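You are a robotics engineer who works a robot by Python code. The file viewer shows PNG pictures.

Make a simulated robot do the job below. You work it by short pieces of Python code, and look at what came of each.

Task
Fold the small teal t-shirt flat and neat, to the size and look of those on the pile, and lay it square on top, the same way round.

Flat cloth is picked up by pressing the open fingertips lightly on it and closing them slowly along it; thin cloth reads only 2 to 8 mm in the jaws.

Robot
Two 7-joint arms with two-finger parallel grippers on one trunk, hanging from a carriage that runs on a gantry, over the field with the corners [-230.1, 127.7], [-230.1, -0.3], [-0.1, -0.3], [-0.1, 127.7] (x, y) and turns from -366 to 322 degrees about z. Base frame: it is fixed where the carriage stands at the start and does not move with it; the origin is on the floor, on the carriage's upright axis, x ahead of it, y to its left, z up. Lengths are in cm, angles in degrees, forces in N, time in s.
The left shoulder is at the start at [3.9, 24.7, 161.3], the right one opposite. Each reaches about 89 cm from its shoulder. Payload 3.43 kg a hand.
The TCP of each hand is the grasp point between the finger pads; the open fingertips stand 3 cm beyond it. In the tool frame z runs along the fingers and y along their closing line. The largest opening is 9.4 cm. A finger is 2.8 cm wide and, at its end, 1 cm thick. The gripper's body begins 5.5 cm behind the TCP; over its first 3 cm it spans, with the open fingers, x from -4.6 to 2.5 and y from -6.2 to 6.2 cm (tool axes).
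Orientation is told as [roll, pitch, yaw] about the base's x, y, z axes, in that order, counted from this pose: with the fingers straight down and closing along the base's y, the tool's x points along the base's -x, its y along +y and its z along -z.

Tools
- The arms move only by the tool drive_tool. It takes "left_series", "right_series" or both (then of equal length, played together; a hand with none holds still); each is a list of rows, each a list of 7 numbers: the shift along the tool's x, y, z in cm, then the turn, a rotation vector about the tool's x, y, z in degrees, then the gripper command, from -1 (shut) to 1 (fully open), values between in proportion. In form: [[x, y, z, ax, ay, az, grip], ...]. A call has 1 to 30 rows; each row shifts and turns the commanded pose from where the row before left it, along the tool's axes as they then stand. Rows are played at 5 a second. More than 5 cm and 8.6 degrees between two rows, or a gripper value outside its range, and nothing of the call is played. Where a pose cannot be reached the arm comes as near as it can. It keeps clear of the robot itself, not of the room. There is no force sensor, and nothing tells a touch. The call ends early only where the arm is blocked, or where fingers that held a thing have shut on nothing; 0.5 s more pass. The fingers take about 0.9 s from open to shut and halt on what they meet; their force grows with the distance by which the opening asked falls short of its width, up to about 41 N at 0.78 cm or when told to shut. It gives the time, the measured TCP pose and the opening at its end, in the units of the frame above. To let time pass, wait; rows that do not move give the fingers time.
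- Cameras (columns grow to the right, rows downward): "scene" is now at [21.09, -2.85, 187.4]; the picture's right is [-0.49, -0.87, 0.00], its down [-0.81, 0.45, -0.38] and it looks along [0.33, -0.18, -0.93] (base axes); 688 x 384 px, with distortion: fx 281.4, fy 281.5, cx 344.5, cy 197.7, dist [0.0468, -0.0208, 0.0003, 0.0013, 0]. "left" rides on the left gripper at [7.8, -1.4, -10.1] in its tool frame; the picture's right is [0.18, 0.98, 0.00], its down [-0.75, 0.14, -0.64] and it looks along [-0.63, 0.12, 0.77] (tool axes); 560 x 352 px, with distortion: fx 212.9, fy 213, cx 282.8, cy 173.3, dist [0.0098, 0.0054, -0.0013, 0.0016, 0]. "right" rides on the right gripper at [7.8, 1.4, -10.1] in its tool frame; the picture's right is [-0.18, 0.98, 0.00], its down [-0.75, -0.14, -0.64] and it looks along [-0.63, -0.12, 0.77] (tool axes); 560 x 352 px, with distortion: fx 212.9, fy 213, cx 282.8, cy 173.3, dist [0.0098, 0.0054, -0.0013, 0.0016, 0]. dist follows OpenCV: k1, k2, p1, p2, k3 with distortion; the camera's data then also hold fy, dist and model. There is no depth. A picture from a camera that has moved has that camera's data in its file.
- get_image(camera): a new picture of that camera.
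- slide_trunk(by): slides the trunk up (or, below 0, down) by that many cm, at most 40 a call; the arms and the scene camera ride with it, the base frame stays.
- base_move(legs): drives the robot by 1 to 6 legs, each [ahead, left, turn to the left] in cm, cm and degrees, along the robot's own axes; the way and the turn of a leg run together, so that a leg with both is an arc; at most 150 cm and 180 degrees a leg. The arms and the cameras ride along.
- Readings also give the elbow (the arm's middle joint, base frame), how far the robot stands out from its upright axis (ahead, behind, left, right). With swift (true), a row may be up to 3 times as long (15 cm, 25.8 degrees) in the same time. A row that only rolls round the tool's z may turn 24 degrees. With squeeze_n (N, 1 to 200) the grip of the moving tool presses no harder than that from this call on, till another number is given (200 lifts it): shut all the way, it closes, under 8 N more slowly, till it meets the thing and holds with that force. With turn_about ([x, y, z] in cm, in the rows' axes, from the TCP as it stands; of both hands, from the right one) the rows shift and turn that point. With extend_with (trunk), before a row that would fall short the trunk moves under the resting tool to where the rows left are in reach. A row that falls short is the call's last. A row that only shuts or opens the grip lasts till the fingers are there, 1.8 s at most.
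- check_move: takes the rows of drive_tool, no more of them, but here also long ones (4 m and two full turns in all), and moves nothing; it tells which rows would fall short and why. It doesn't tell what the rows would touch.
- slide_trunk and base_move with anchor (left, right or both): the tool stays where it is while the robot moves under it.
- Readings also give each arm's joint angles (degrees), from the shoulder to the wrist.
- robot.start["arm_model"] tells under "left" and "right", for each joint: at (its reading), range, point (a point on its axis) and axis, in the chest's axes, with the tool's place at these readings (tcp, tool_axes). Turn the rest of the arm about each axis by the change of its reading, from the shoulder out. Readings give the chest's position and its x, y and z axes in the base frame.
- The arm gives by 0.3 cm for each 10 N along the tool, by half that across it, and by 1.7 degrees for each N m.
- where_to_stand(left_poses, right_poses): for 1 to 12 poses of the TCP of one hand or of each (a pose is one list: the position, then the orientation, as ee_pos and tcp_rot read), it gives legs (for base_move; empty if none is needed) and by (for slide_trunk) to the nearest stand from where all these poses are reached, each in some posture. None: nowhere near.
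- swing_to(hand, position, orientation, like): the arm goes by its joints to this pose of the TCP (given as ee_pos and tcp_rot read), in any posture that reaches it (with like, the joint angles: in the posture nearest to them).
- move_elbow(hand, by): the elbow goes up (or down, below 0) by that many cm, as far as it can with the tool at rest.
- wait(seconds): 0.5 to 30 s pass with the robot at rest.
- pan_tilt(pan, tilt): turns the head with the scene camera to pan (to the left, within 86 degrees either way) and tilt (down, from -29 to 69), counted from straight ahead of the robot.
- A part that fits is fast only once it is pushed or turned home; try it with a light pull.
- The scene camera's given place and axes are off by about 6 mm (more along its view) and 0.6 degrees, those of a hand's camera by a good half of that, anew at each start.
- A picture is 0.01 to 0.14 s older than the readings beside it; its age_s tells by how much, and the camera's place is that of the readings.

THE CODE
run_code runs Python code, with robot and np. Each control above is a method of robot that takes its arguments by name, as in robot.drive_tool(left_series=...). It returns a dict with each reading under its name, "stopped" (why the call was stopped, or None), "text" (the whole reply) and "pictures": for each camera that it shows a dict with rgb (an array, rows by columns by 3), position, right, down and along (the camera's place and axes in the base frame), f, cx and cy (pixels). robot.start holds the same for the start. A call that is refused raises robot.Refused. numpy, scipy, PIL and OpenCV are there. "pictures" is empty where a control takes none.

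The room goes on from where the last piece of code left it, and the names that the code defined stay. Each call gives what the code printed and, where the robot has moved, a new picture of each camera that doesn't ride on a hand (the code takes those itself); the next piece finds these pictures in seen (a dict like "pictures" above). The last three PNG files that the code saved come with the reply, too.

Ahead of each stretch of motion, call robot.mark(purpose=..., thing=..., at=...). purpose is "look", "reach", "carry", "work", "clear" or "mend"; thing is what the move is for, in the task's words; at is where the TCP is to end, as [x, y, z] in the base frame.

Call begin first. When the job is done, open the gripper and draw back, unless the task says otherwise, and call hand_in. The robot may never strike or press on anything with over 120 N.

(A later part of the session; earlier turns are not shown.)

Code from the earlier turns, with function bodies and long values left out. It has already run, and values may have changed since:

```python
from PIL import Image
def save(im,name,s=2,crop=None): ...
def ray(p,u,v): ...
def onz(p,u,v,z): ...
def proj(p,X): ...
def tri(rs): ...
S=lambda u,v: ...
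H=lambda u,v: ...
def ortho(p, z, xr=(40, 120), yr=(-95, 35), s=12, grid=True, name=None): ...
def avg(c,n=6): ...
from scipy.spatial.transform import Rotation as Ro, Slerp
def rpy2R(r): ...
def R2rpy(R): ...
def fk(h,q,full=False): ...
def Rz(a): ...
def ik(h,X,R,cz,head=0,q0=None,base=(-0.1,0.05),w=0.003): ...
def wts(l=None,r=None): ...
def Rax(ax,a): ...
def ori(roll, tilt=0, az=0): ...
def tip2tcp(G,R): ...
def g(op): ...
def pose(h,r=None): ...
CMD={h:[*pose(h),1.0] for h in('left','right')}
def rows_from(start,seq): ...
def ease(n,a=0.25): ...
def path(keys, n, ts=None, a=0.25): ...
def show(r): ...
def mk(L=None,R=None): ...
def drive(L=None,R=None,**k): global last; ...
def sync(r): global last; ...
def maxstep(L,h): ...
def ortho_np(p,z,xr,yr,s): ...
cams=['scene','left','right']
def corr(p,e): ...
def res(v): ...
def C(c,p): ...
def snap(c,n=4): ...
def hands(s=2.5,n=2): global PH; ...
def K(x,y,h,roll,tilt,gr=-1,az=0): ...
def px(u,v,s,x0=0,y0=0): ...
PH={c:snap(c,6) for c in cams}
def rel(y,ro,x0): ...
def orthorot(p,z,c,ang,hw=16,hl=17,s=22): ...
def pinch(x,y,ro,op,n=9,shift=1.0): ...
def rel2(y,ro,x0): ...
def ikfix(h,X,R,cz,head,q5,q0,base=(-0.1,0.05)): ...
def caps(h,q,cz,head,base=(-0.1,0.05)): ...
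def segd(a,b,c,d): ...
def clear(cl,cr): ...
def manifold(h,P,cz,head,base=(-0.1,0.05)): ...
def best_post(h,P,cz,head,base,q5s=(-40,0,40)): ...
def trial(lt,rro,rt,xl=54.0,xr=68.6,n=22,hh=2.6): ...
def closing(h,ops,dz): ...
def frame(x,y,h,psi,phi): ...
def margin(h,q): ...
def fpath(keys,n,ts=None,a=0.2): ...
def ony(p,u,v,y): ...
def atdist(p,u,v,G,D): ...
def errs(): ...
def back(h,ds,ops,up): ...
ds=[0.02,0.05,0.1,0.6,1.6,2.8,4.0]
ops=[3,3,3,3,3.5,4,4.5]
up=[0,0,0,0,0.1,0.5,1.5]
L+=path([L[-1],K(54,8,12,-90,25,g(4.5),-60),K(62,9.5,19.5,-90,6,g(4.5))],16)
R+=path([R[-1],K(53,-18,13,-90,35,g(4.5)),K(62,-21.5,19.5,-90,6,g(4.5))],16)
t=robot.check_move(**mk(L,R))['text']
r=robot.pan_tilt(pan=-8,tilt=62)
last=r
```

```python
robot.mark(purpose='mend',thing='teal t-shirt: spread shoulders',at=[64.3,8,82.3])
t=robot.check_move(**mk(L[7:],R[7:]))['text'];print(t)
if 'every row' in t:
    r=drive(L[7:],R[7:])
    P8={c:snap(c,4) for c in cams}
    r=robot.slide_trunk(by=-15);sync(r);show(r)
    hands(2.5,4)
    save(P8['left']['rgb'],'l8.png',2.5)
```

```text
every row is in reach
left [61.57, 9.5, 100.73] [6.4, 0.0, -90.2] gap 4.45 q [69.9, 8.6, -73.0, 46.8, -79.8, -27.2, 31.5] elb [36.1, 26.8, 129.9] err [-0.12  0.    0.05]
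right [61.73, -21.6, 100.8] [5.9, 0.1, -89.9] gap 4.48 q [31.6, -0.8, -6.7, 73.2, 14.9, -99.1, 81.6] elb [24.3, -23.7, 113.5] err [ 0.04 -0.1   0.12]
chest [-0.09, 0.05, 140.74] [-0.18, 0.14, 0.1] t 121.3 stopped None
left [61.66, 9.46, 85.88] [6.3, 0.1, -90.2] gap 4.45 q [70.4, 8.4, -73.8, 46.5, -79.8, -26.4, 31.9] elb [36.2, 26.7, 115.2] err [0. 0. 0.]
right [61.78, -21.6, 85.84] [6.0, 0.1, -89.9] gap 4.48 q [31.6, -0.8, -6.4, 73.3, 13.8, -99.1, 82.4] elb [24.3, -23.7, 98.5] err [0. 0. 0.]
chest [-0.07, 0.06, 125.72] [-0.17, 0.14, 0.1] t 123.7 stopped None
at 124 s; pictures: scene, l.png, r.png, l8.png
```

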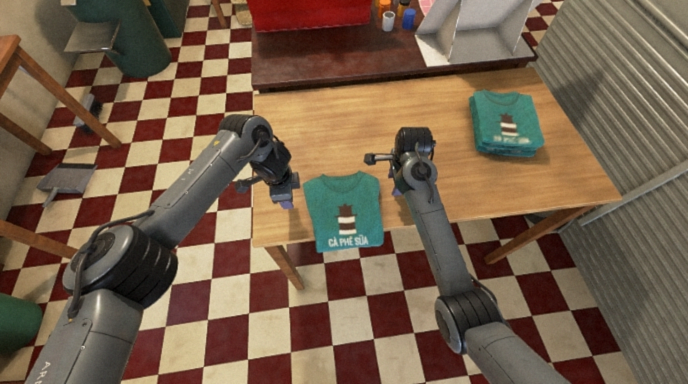

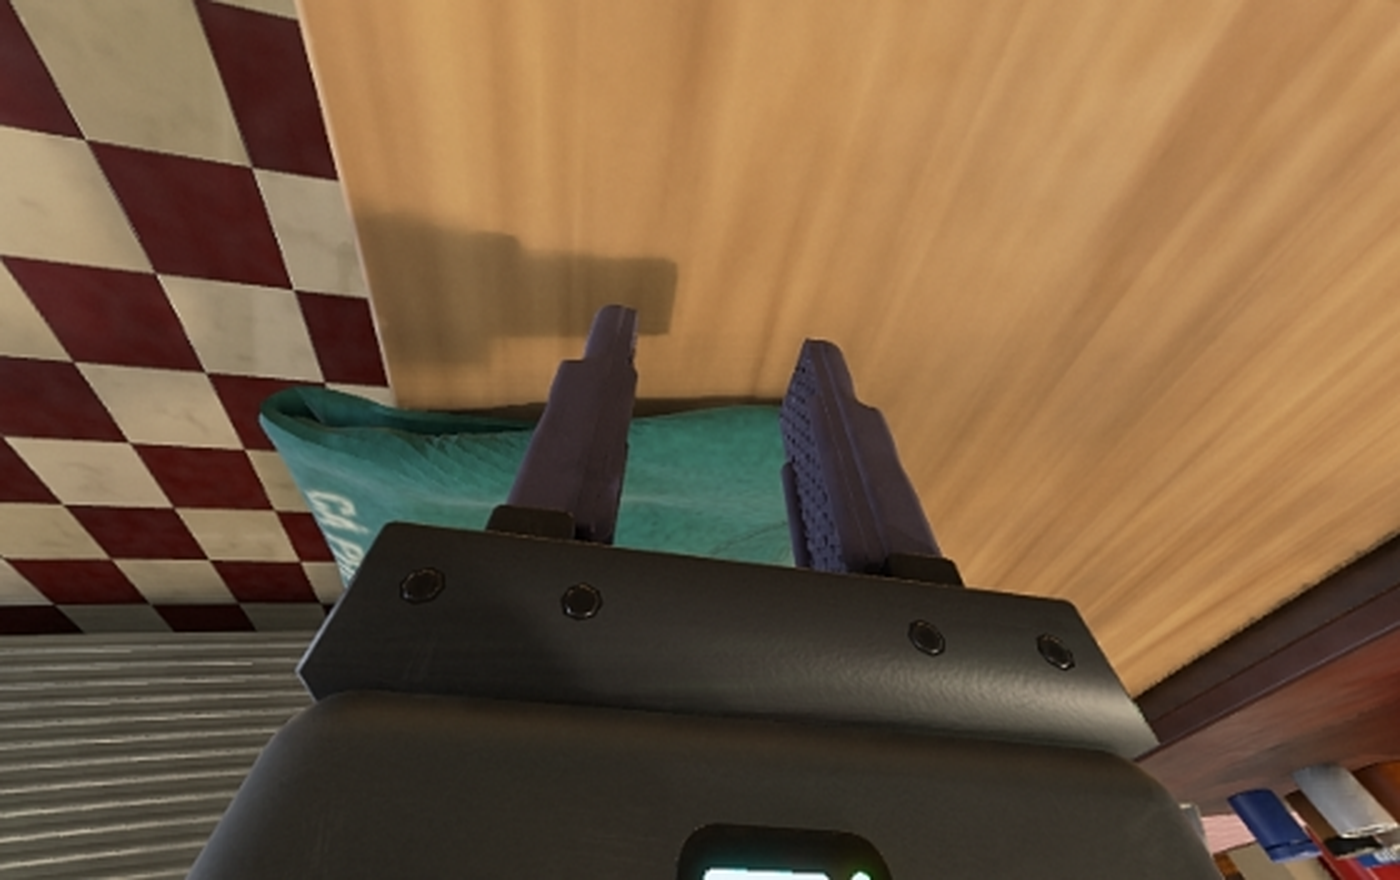

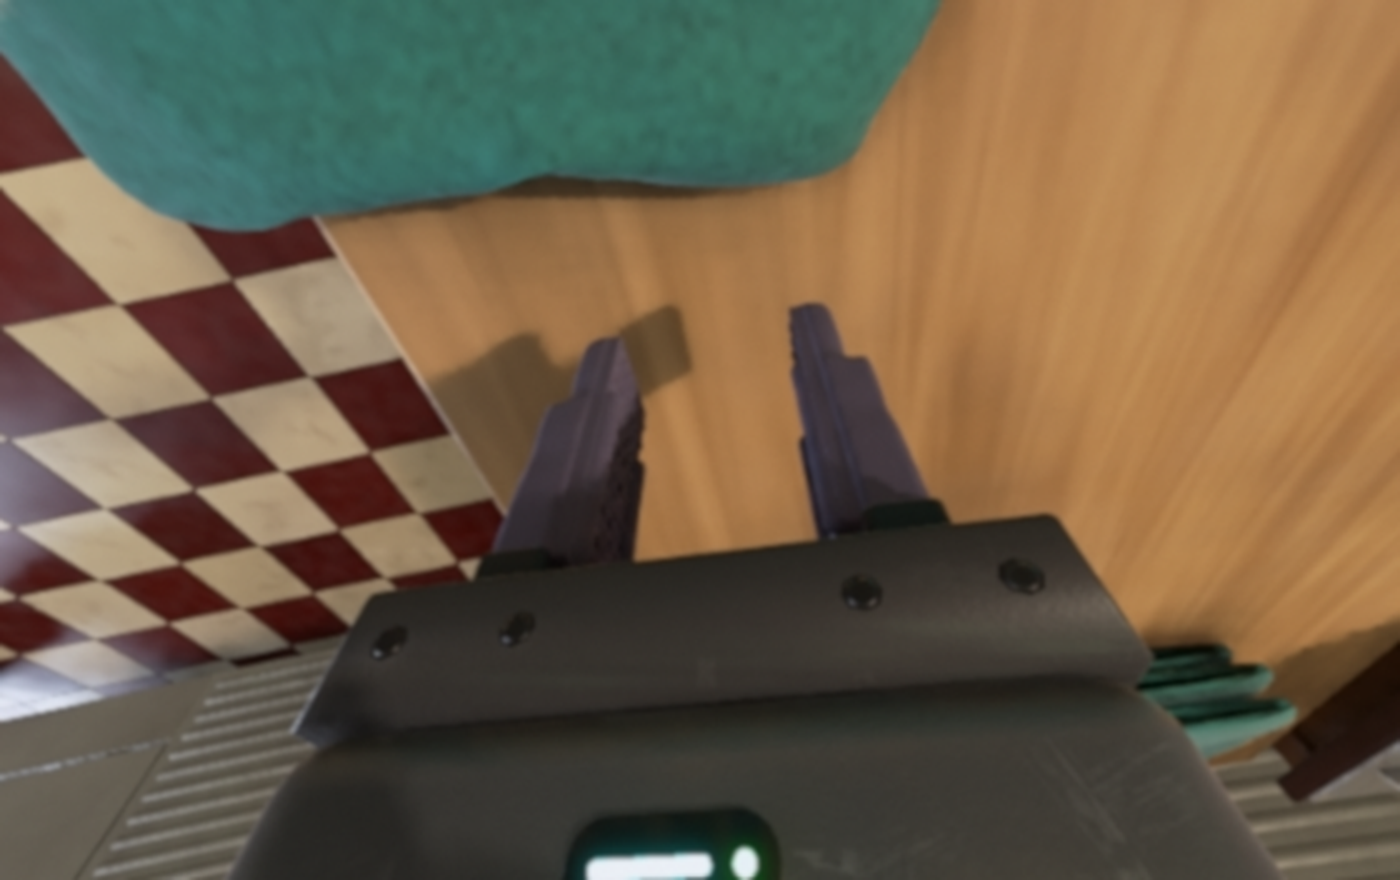

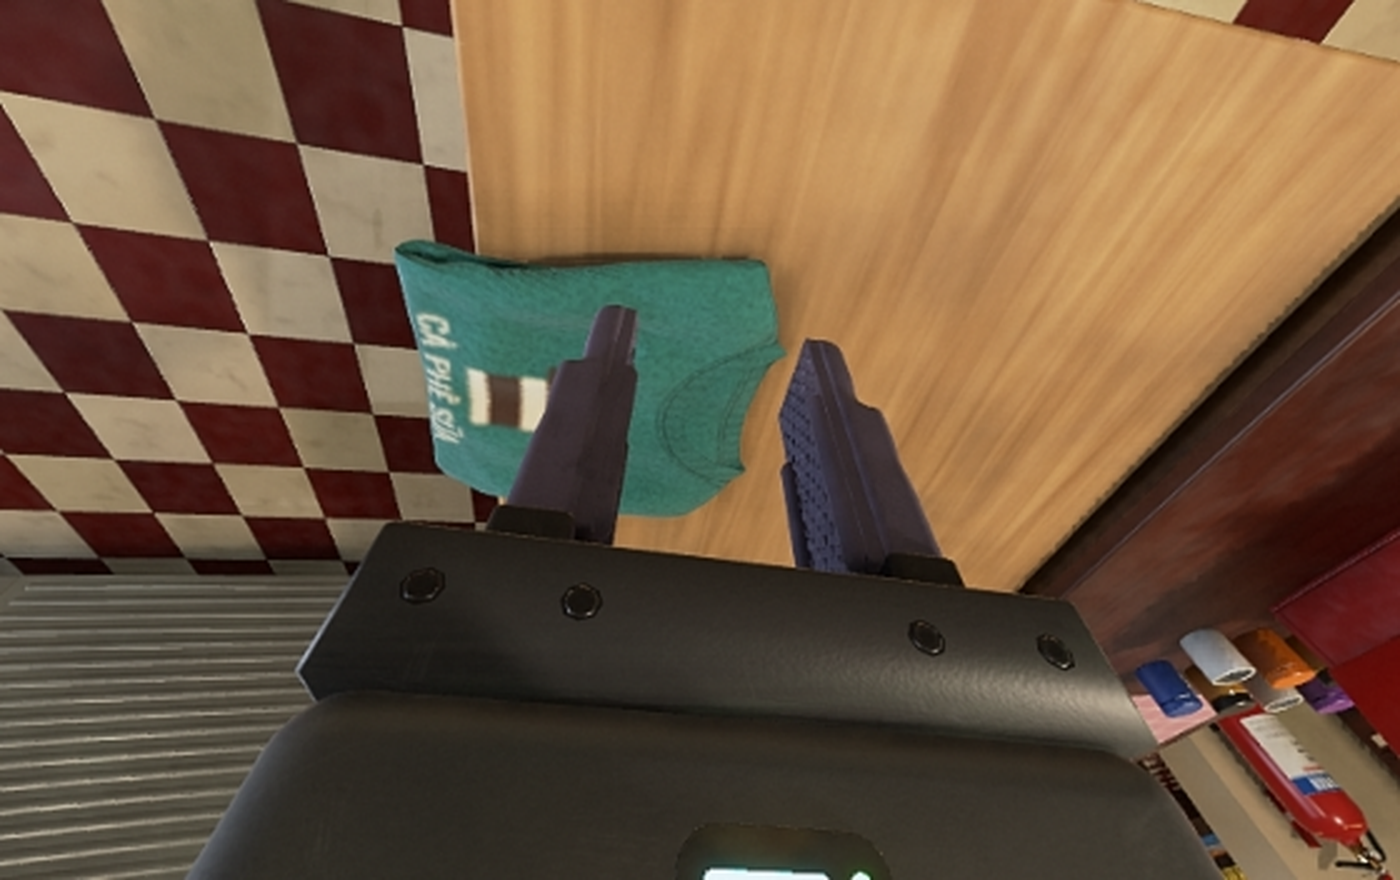

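```python
P9=dict(PH)
def pair(pa,pb,z,xr=(42,76),yr=(-22,10),s=22,name='o1.png'):
    a=ortho(pa,z,xr,yr,s);b=ortho(pb,z,xr,yr,s)
    I=Image.new('RGB',(a.width*2,a.height));I.paste(a,(0,0));I.paste(b,(a.width,0));I.save(name)
pair(P9['scene'],P8['left'],80.5)
pair(P8['right'],P9['right'],80.5,name='o2.png')
```

```text
at 124 s; pictures: o1.png, o2.png
```

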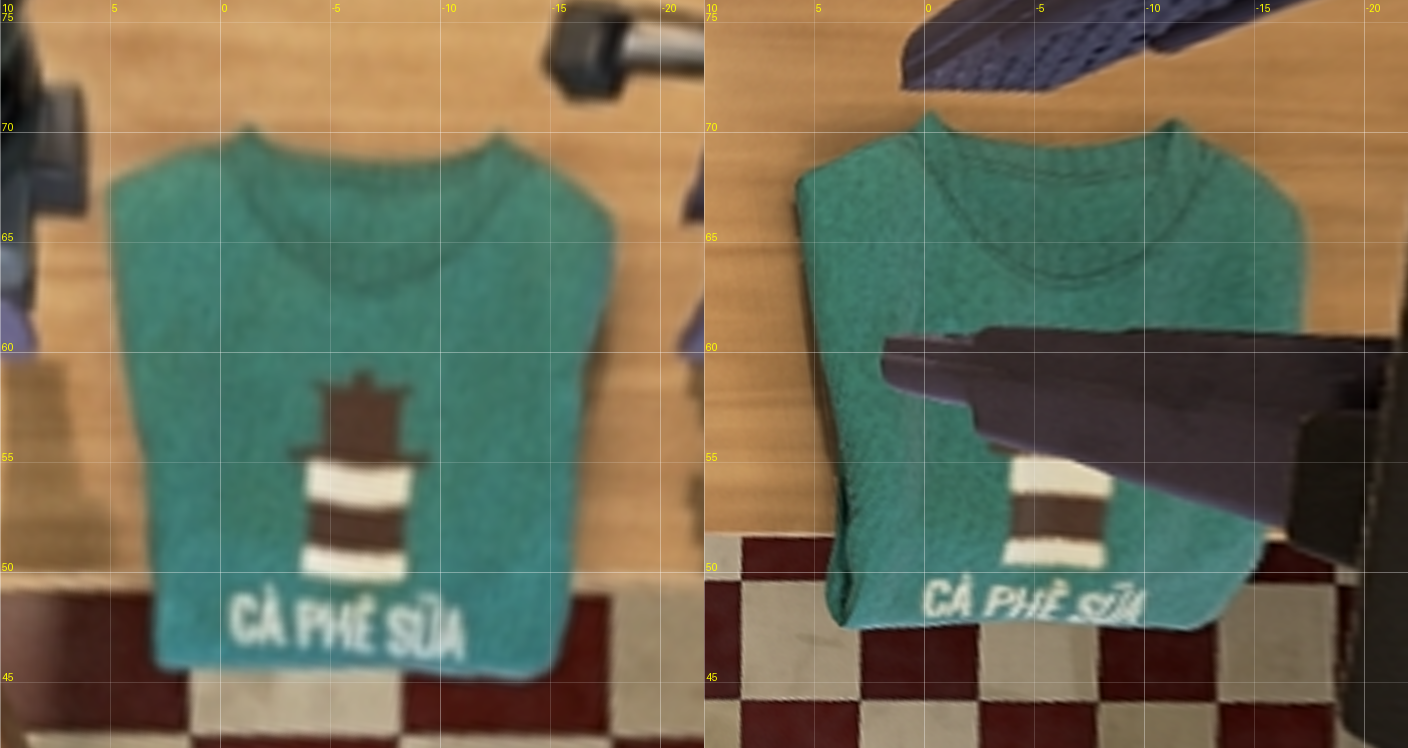

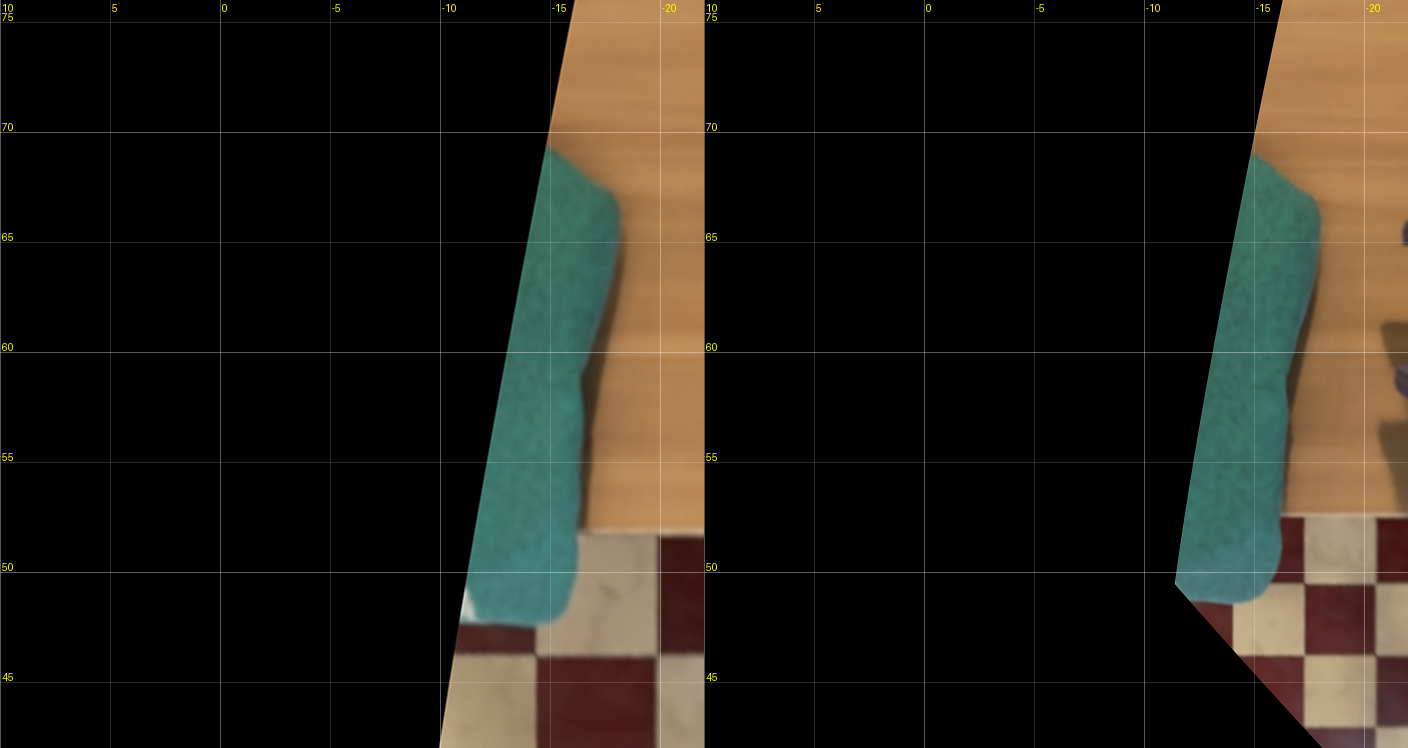

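```python
def KL(y,h,yaw,x=63.5,o=4.8): return K(x,y+1.4,h,-90+yaw,0,g(o))
def KR(y,h,yaw,x=63.0,o=4.0): return K(x,y-1.4,h,-90+yaw,0,g(o))
L=path([CMD['left'],KL(6.6,1.5,0),KL(5.7,0.3,0)],6,a=0.2)+path([KL(5.7,0.3,0),KL(3.0,0.35,-5),KL(2.2,0.9,-7),KL(0.55,0.95,-11)],14,ts=[0,2.7,3.6,5.3],a=0.15)
R=path([CMD['right'],KR(-19.2,1.5,0),KR(-18.5,0.35,0)],6,a=0.2)+path([KR(-18.5,0.35,0),KR(-17.1,0.4,3),KR(-16.4,0.9,6),KR(-15.15,0.95,14)],14,ts=[0,2.4,3.5,5.3],a=0.15)
t=robot.check_move(**mk(L,R))['text'];print(t)
if 'every row' in t:
    robot.mark(purpose='mend',thing='teal t-shirt: tuck the shoulders in',at=[float(v) for v in L[-1][0].round(1)])
    r=drive(L,R)
    hands(2,4)
    save(PH['scene']['rgb'],'s.png',8,(270,140,430,270))
```

```text
every row is in reach
left [63.46, 2.05, 82.05] [0.0, -0.1, -100.8] gap 4.75 q [60.4, -12.4, -19.2, 17.2, -42.0, -73.8, -39.8] elb [33.9, 16.4, 112.1] err [-0.04  0.1  -0.1 ]
right [62.92, -16.57, 82.07] [-0.1, -0.1, -76.2] gap 3.88 q [37.9, -5.0, -7.7, 56.7, 8.2, -95.0, 77.1] elb [27.1, -21.2, 101.1] err [-0.08 -0.02 -0.08]
chest [-0.12, 0.06, 125.78] [-0.18, 0.14, 0.1] t 129.4 stopped None
at 138 s; pictures: scene, l.png, r.png, s.png
```

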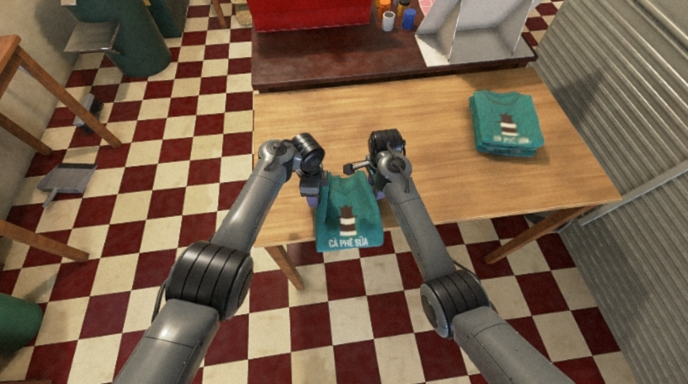

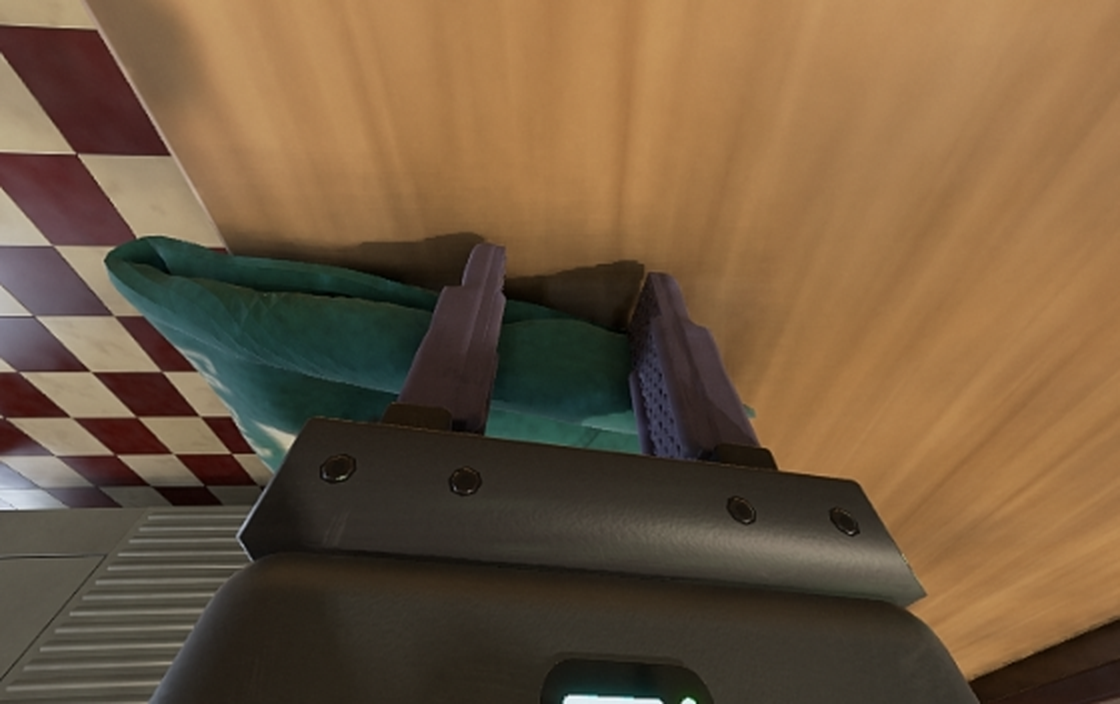

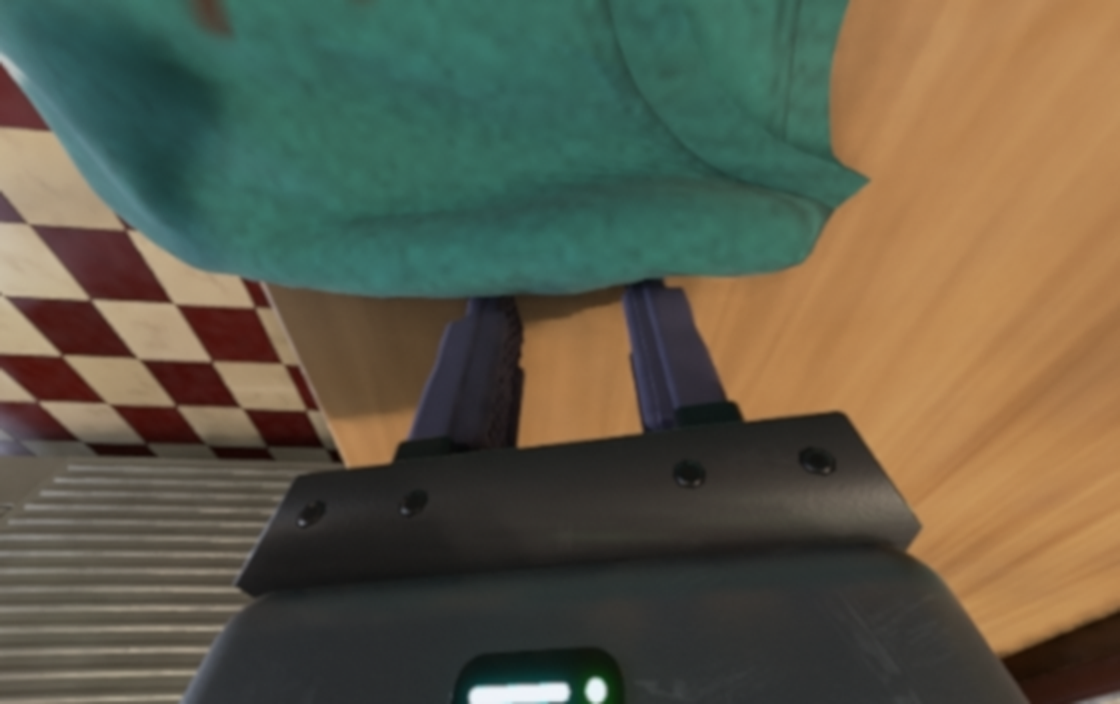

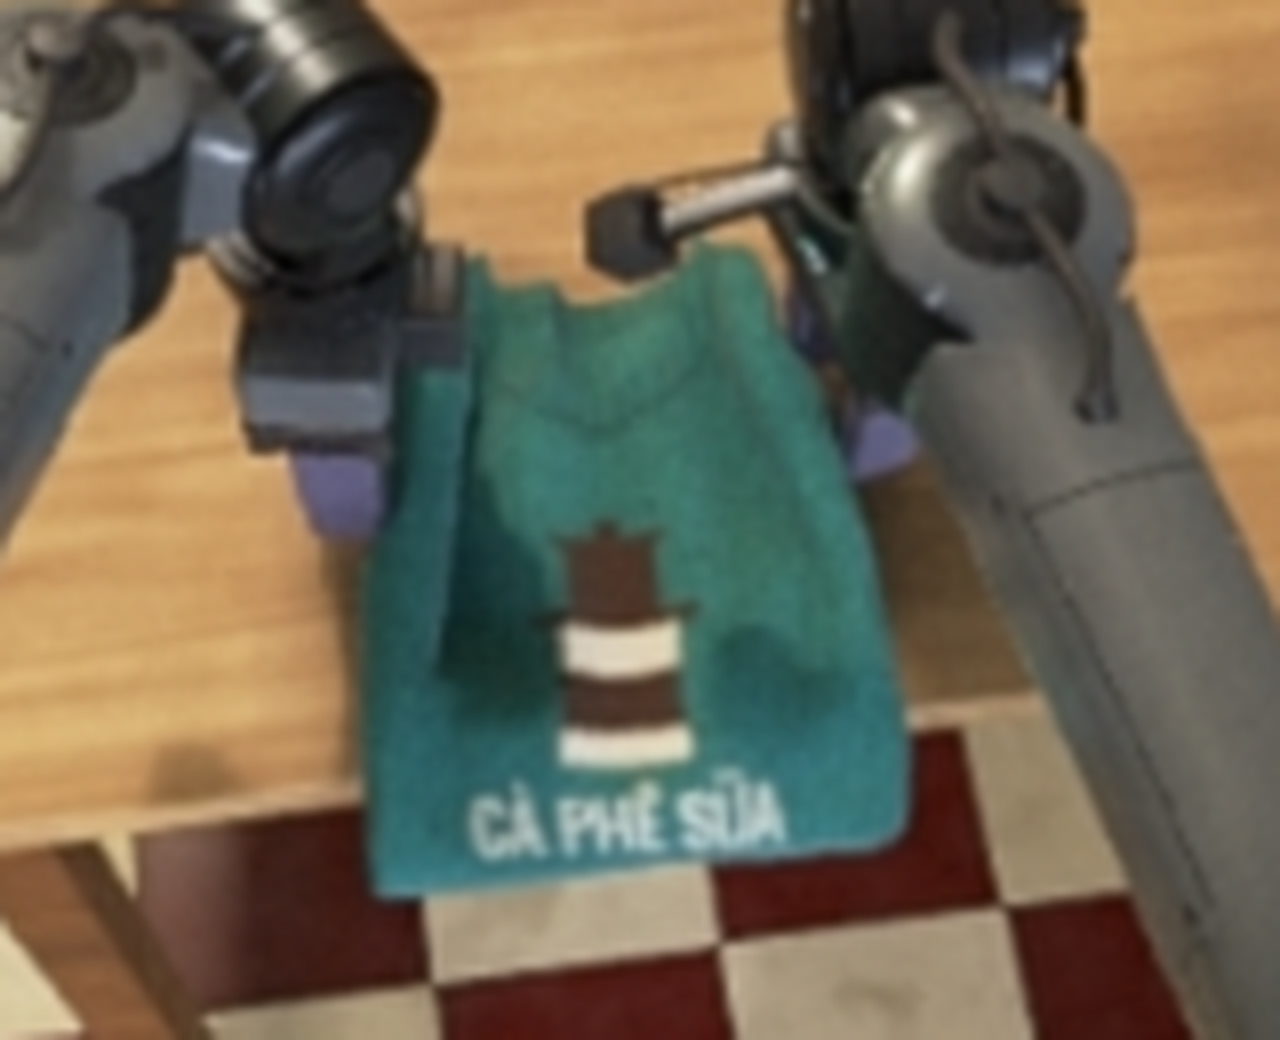

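```python
L=path([CMD['left'],KL(3.5,1.1,-5),KL(6.5,2.0,0)],12,a=0.2)
R=path([CMD['right'],KR(-17.5,1.1,6),KR(-20,2.0,0)],12,a=0.2)
t=robot.check_move(**mk(L,R))['text'];print(t)
if 'every row' in t:
    r=drive(L,R)
    hands(2,4)
    ortho(PH['scene'],80,(42,76),(-22,10),28,name='o1.png')
```

```text
every row is in reach
left [63.51, 8.01, 83.05] [-0.1, -0.1, -89.9] gap 4.75 q [55.6, -5.8, -13.9, 28.9, -56.3, -79.9, -21.3] elb [33.4, 20.5, 109.3] err [ 0.01  0.11 -0.15]
right [62.94, -21.42, 83.14] [-0.1, 0.1, -90.2] gap 3.88 q [37.4, -2.0, -5.3, 59.7, 13.8, -97.3, 81.9] elb [26.9, -23.1, 100.8] err [-0.06 -0.02 -0.06]
chest [-0.09, 0.06, 125.77] [-0.17, 0.14, 0.1] t 144.3 stopped None
at 144 s; pictures: scene, l.png, r.png, o1.png
```

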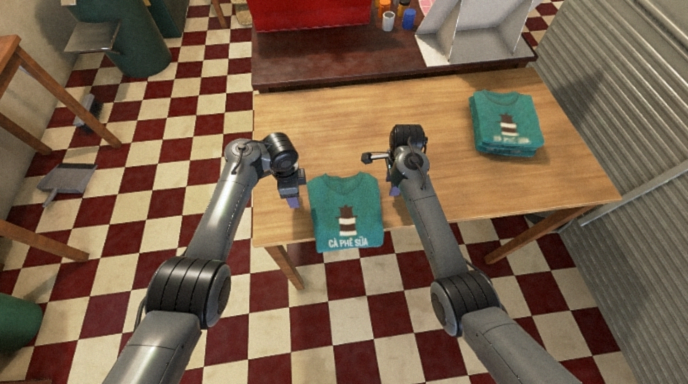

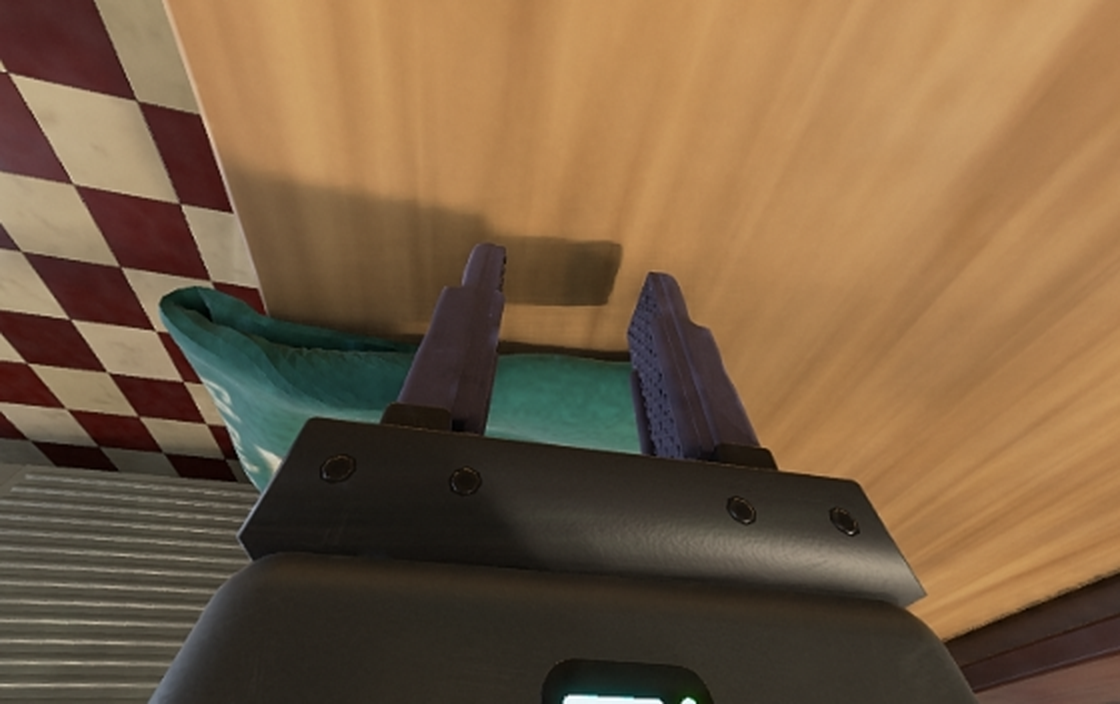

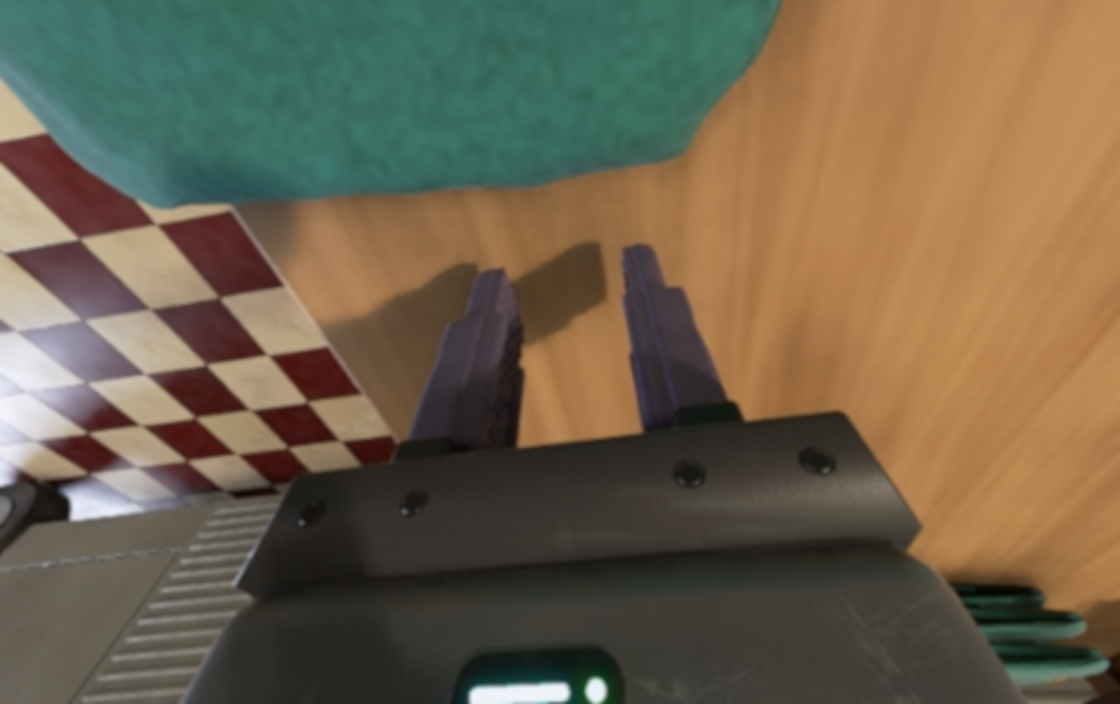

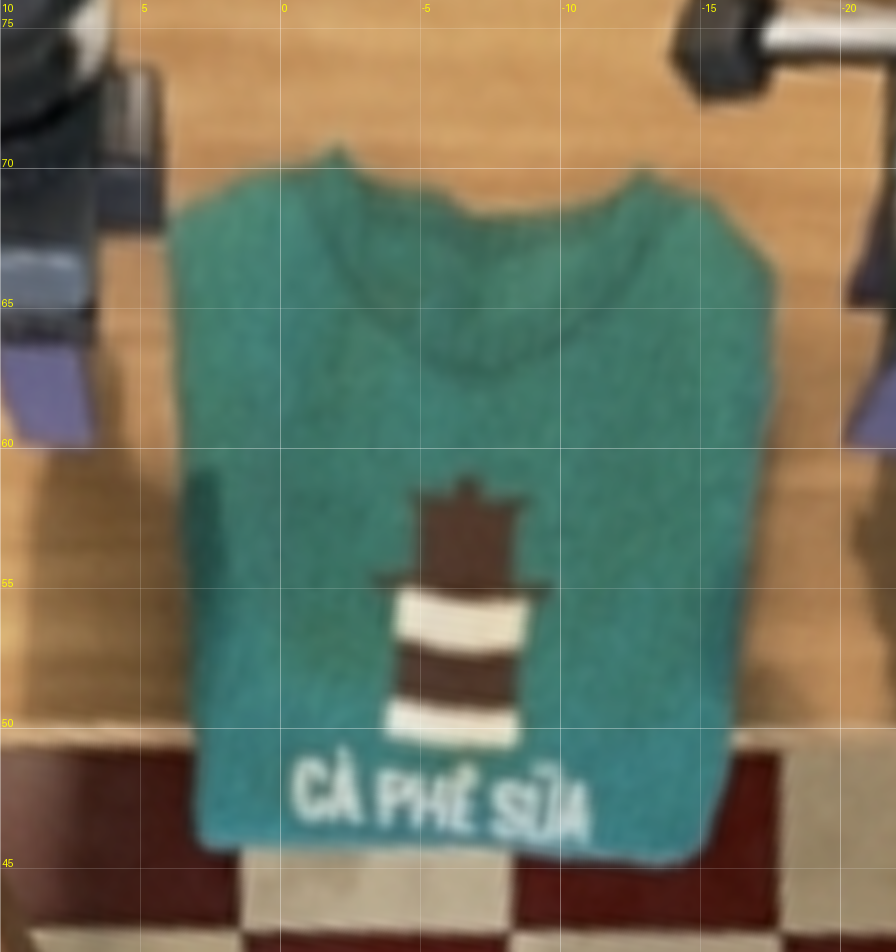

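```python
op=6.0
L=path([CMD['left'],K(62,12,8,-90,4,g(4.8)),K(61,19,14,-90,10,g(4.8))],12)
R=path([CMD['right'],K(65,-18,9,-90,0,g(op)),K(68.6,-7.4,13,-90,0,g(op))],12)
t=robot.check_move(**mk(L,R))['text'];print(t)
if 'every row' in t:
    robot.mark(purpose='mend',thing='teal t-shirt: take the collar and hem together',at=[68.6,-7.4,81.3])
    r=drive(L,R)
    P10={c:snap(c,4) for c in cams}
    r=robot.slide_trunk(by=-9);sync(r);show(r)
    hands(2.5,4)
    save(P10['left']['rgb'],'l8.png',2.5)
```

```text
every row is in reach
left [60.44, 19.08, 95.03] [9.9, 0.0, -89.6] gap 4.75 q [32.1, -5.4, 0.2, 87.1, -15.1, -110.0, -73.5] elb [24.5, 21.5, 98.8] err [-0.04  0.08 -0.12]
right [68.55, -7.42, 94.12] [0.0, 0.1, -90.1] gap 5.97 q [59.1, -13.7, -10.5, 37.4, 16.5, -97.7, 90.9] elb [33.6, -16.0, 111.5] err [-0.05 -0.02 -0.08]
chest [-0.09, 0.05, 125.73] [-0.18, 0.14, 0.1] t 148.4 stopped None
left [60.48, 19.07, 86.1] [9.9, 0.0, -89.7] gap 4.75 q [32.0, -4.9, -1.0, 87.3, -12.3, -110.0, -75.3] elb [24.4, 21.7, 89.8] err [0. 0. 0.]
right [68.62, -7.44, 85.21] [0.0, 0.1, -90.1] gap 5.97 q [58.9, -13.6, -10.2, 37.9, 14.3, -97.9, 92.7] elb [33.6, -16.1, 102.4] err [0. 0. 0.]
chest [-0.06, 0.06, 116.76] [-0.17, 0.14, 0.1] t 150.0 stopped None
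at 150 s; pictures: scene, l.png, r.png, l8.png
```

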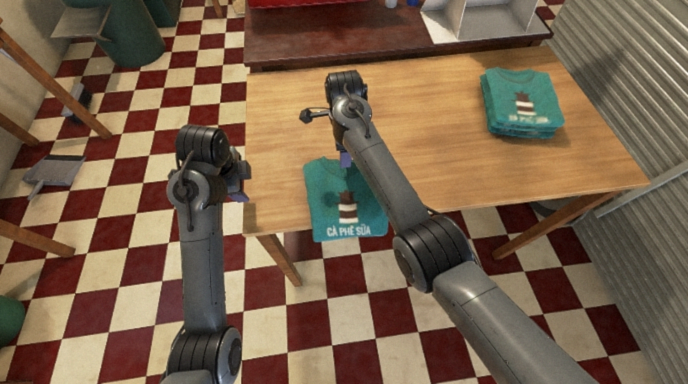

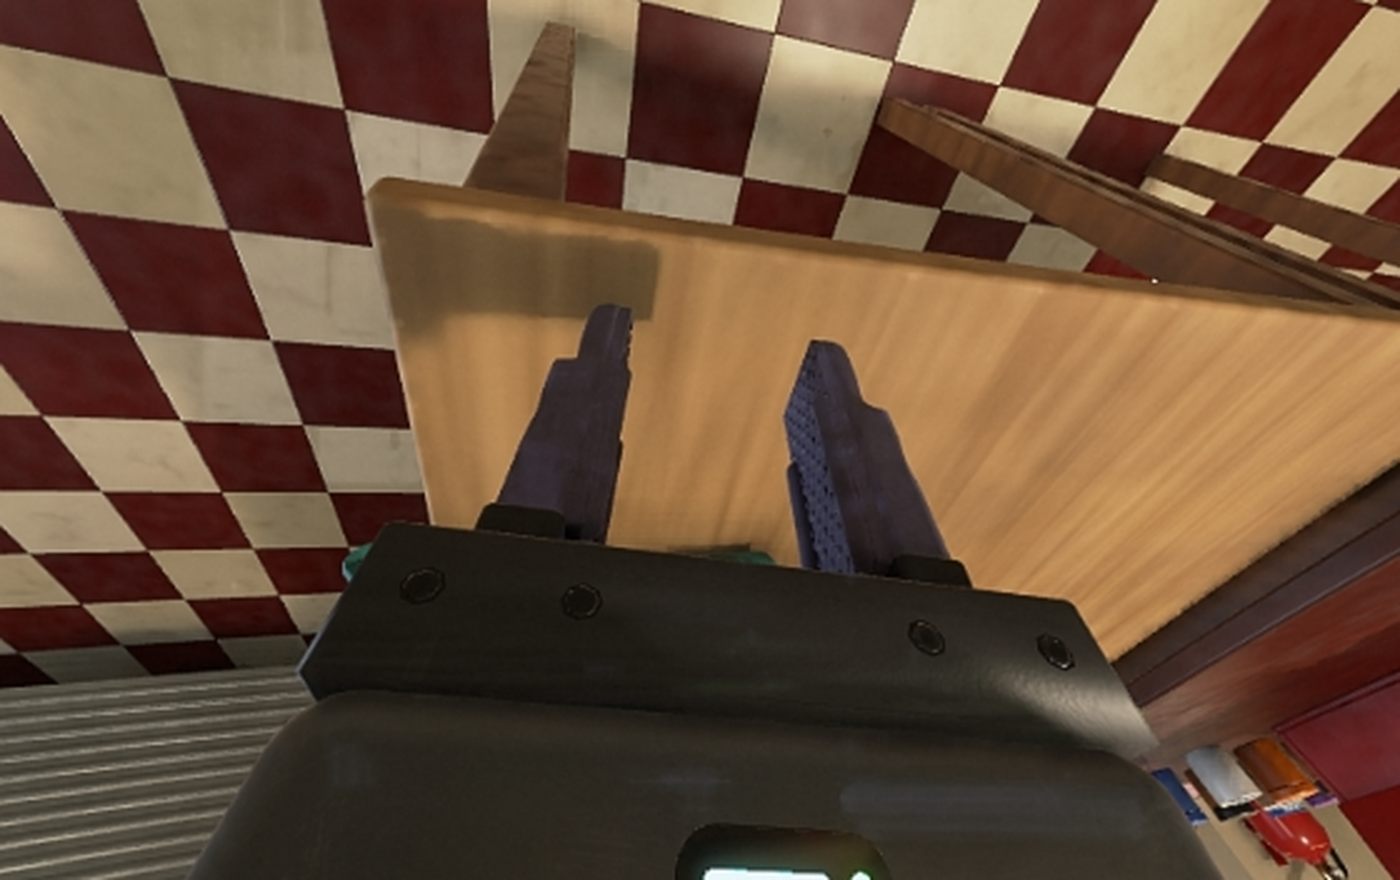

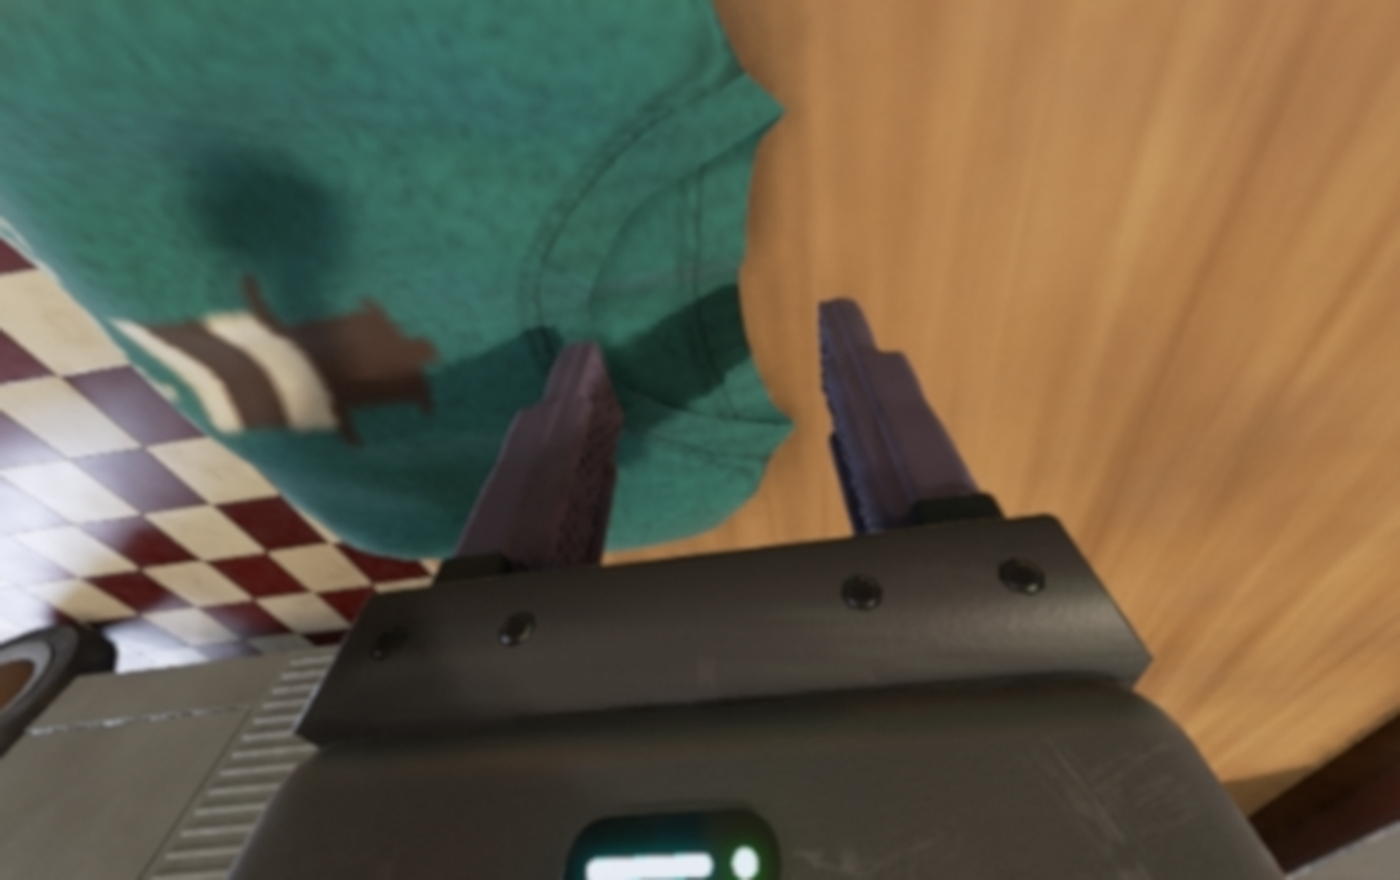

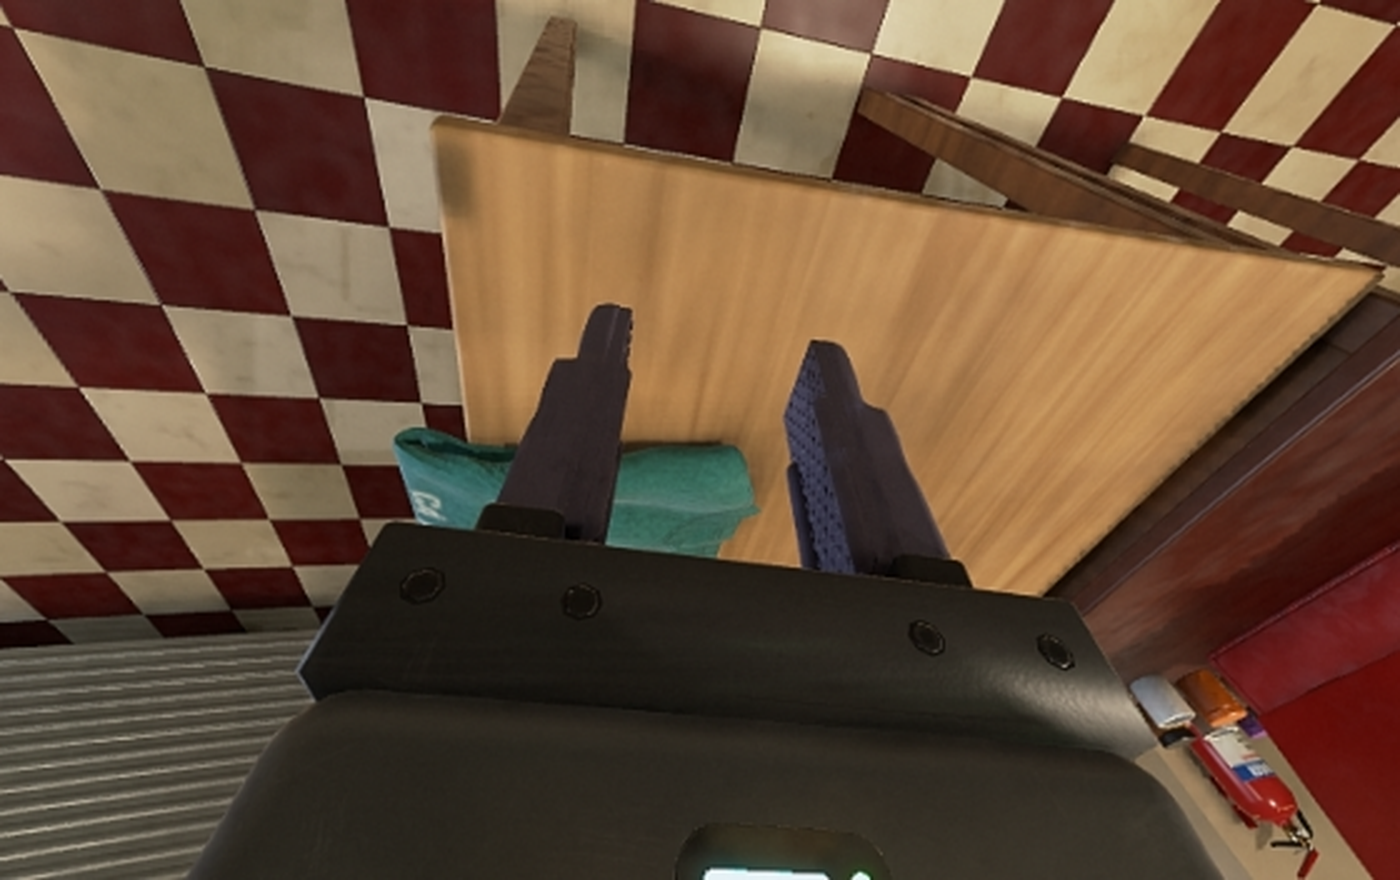

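```python
pair(PH['right'],P10['right'],79.0,xr=(56,76),yr=(-20,6),s=27)
save(P10['left']['rgb'],'l8.png',8,(150,160,320,240))
```

```text
at 150 s; pictures: o1.png, l8.png
```

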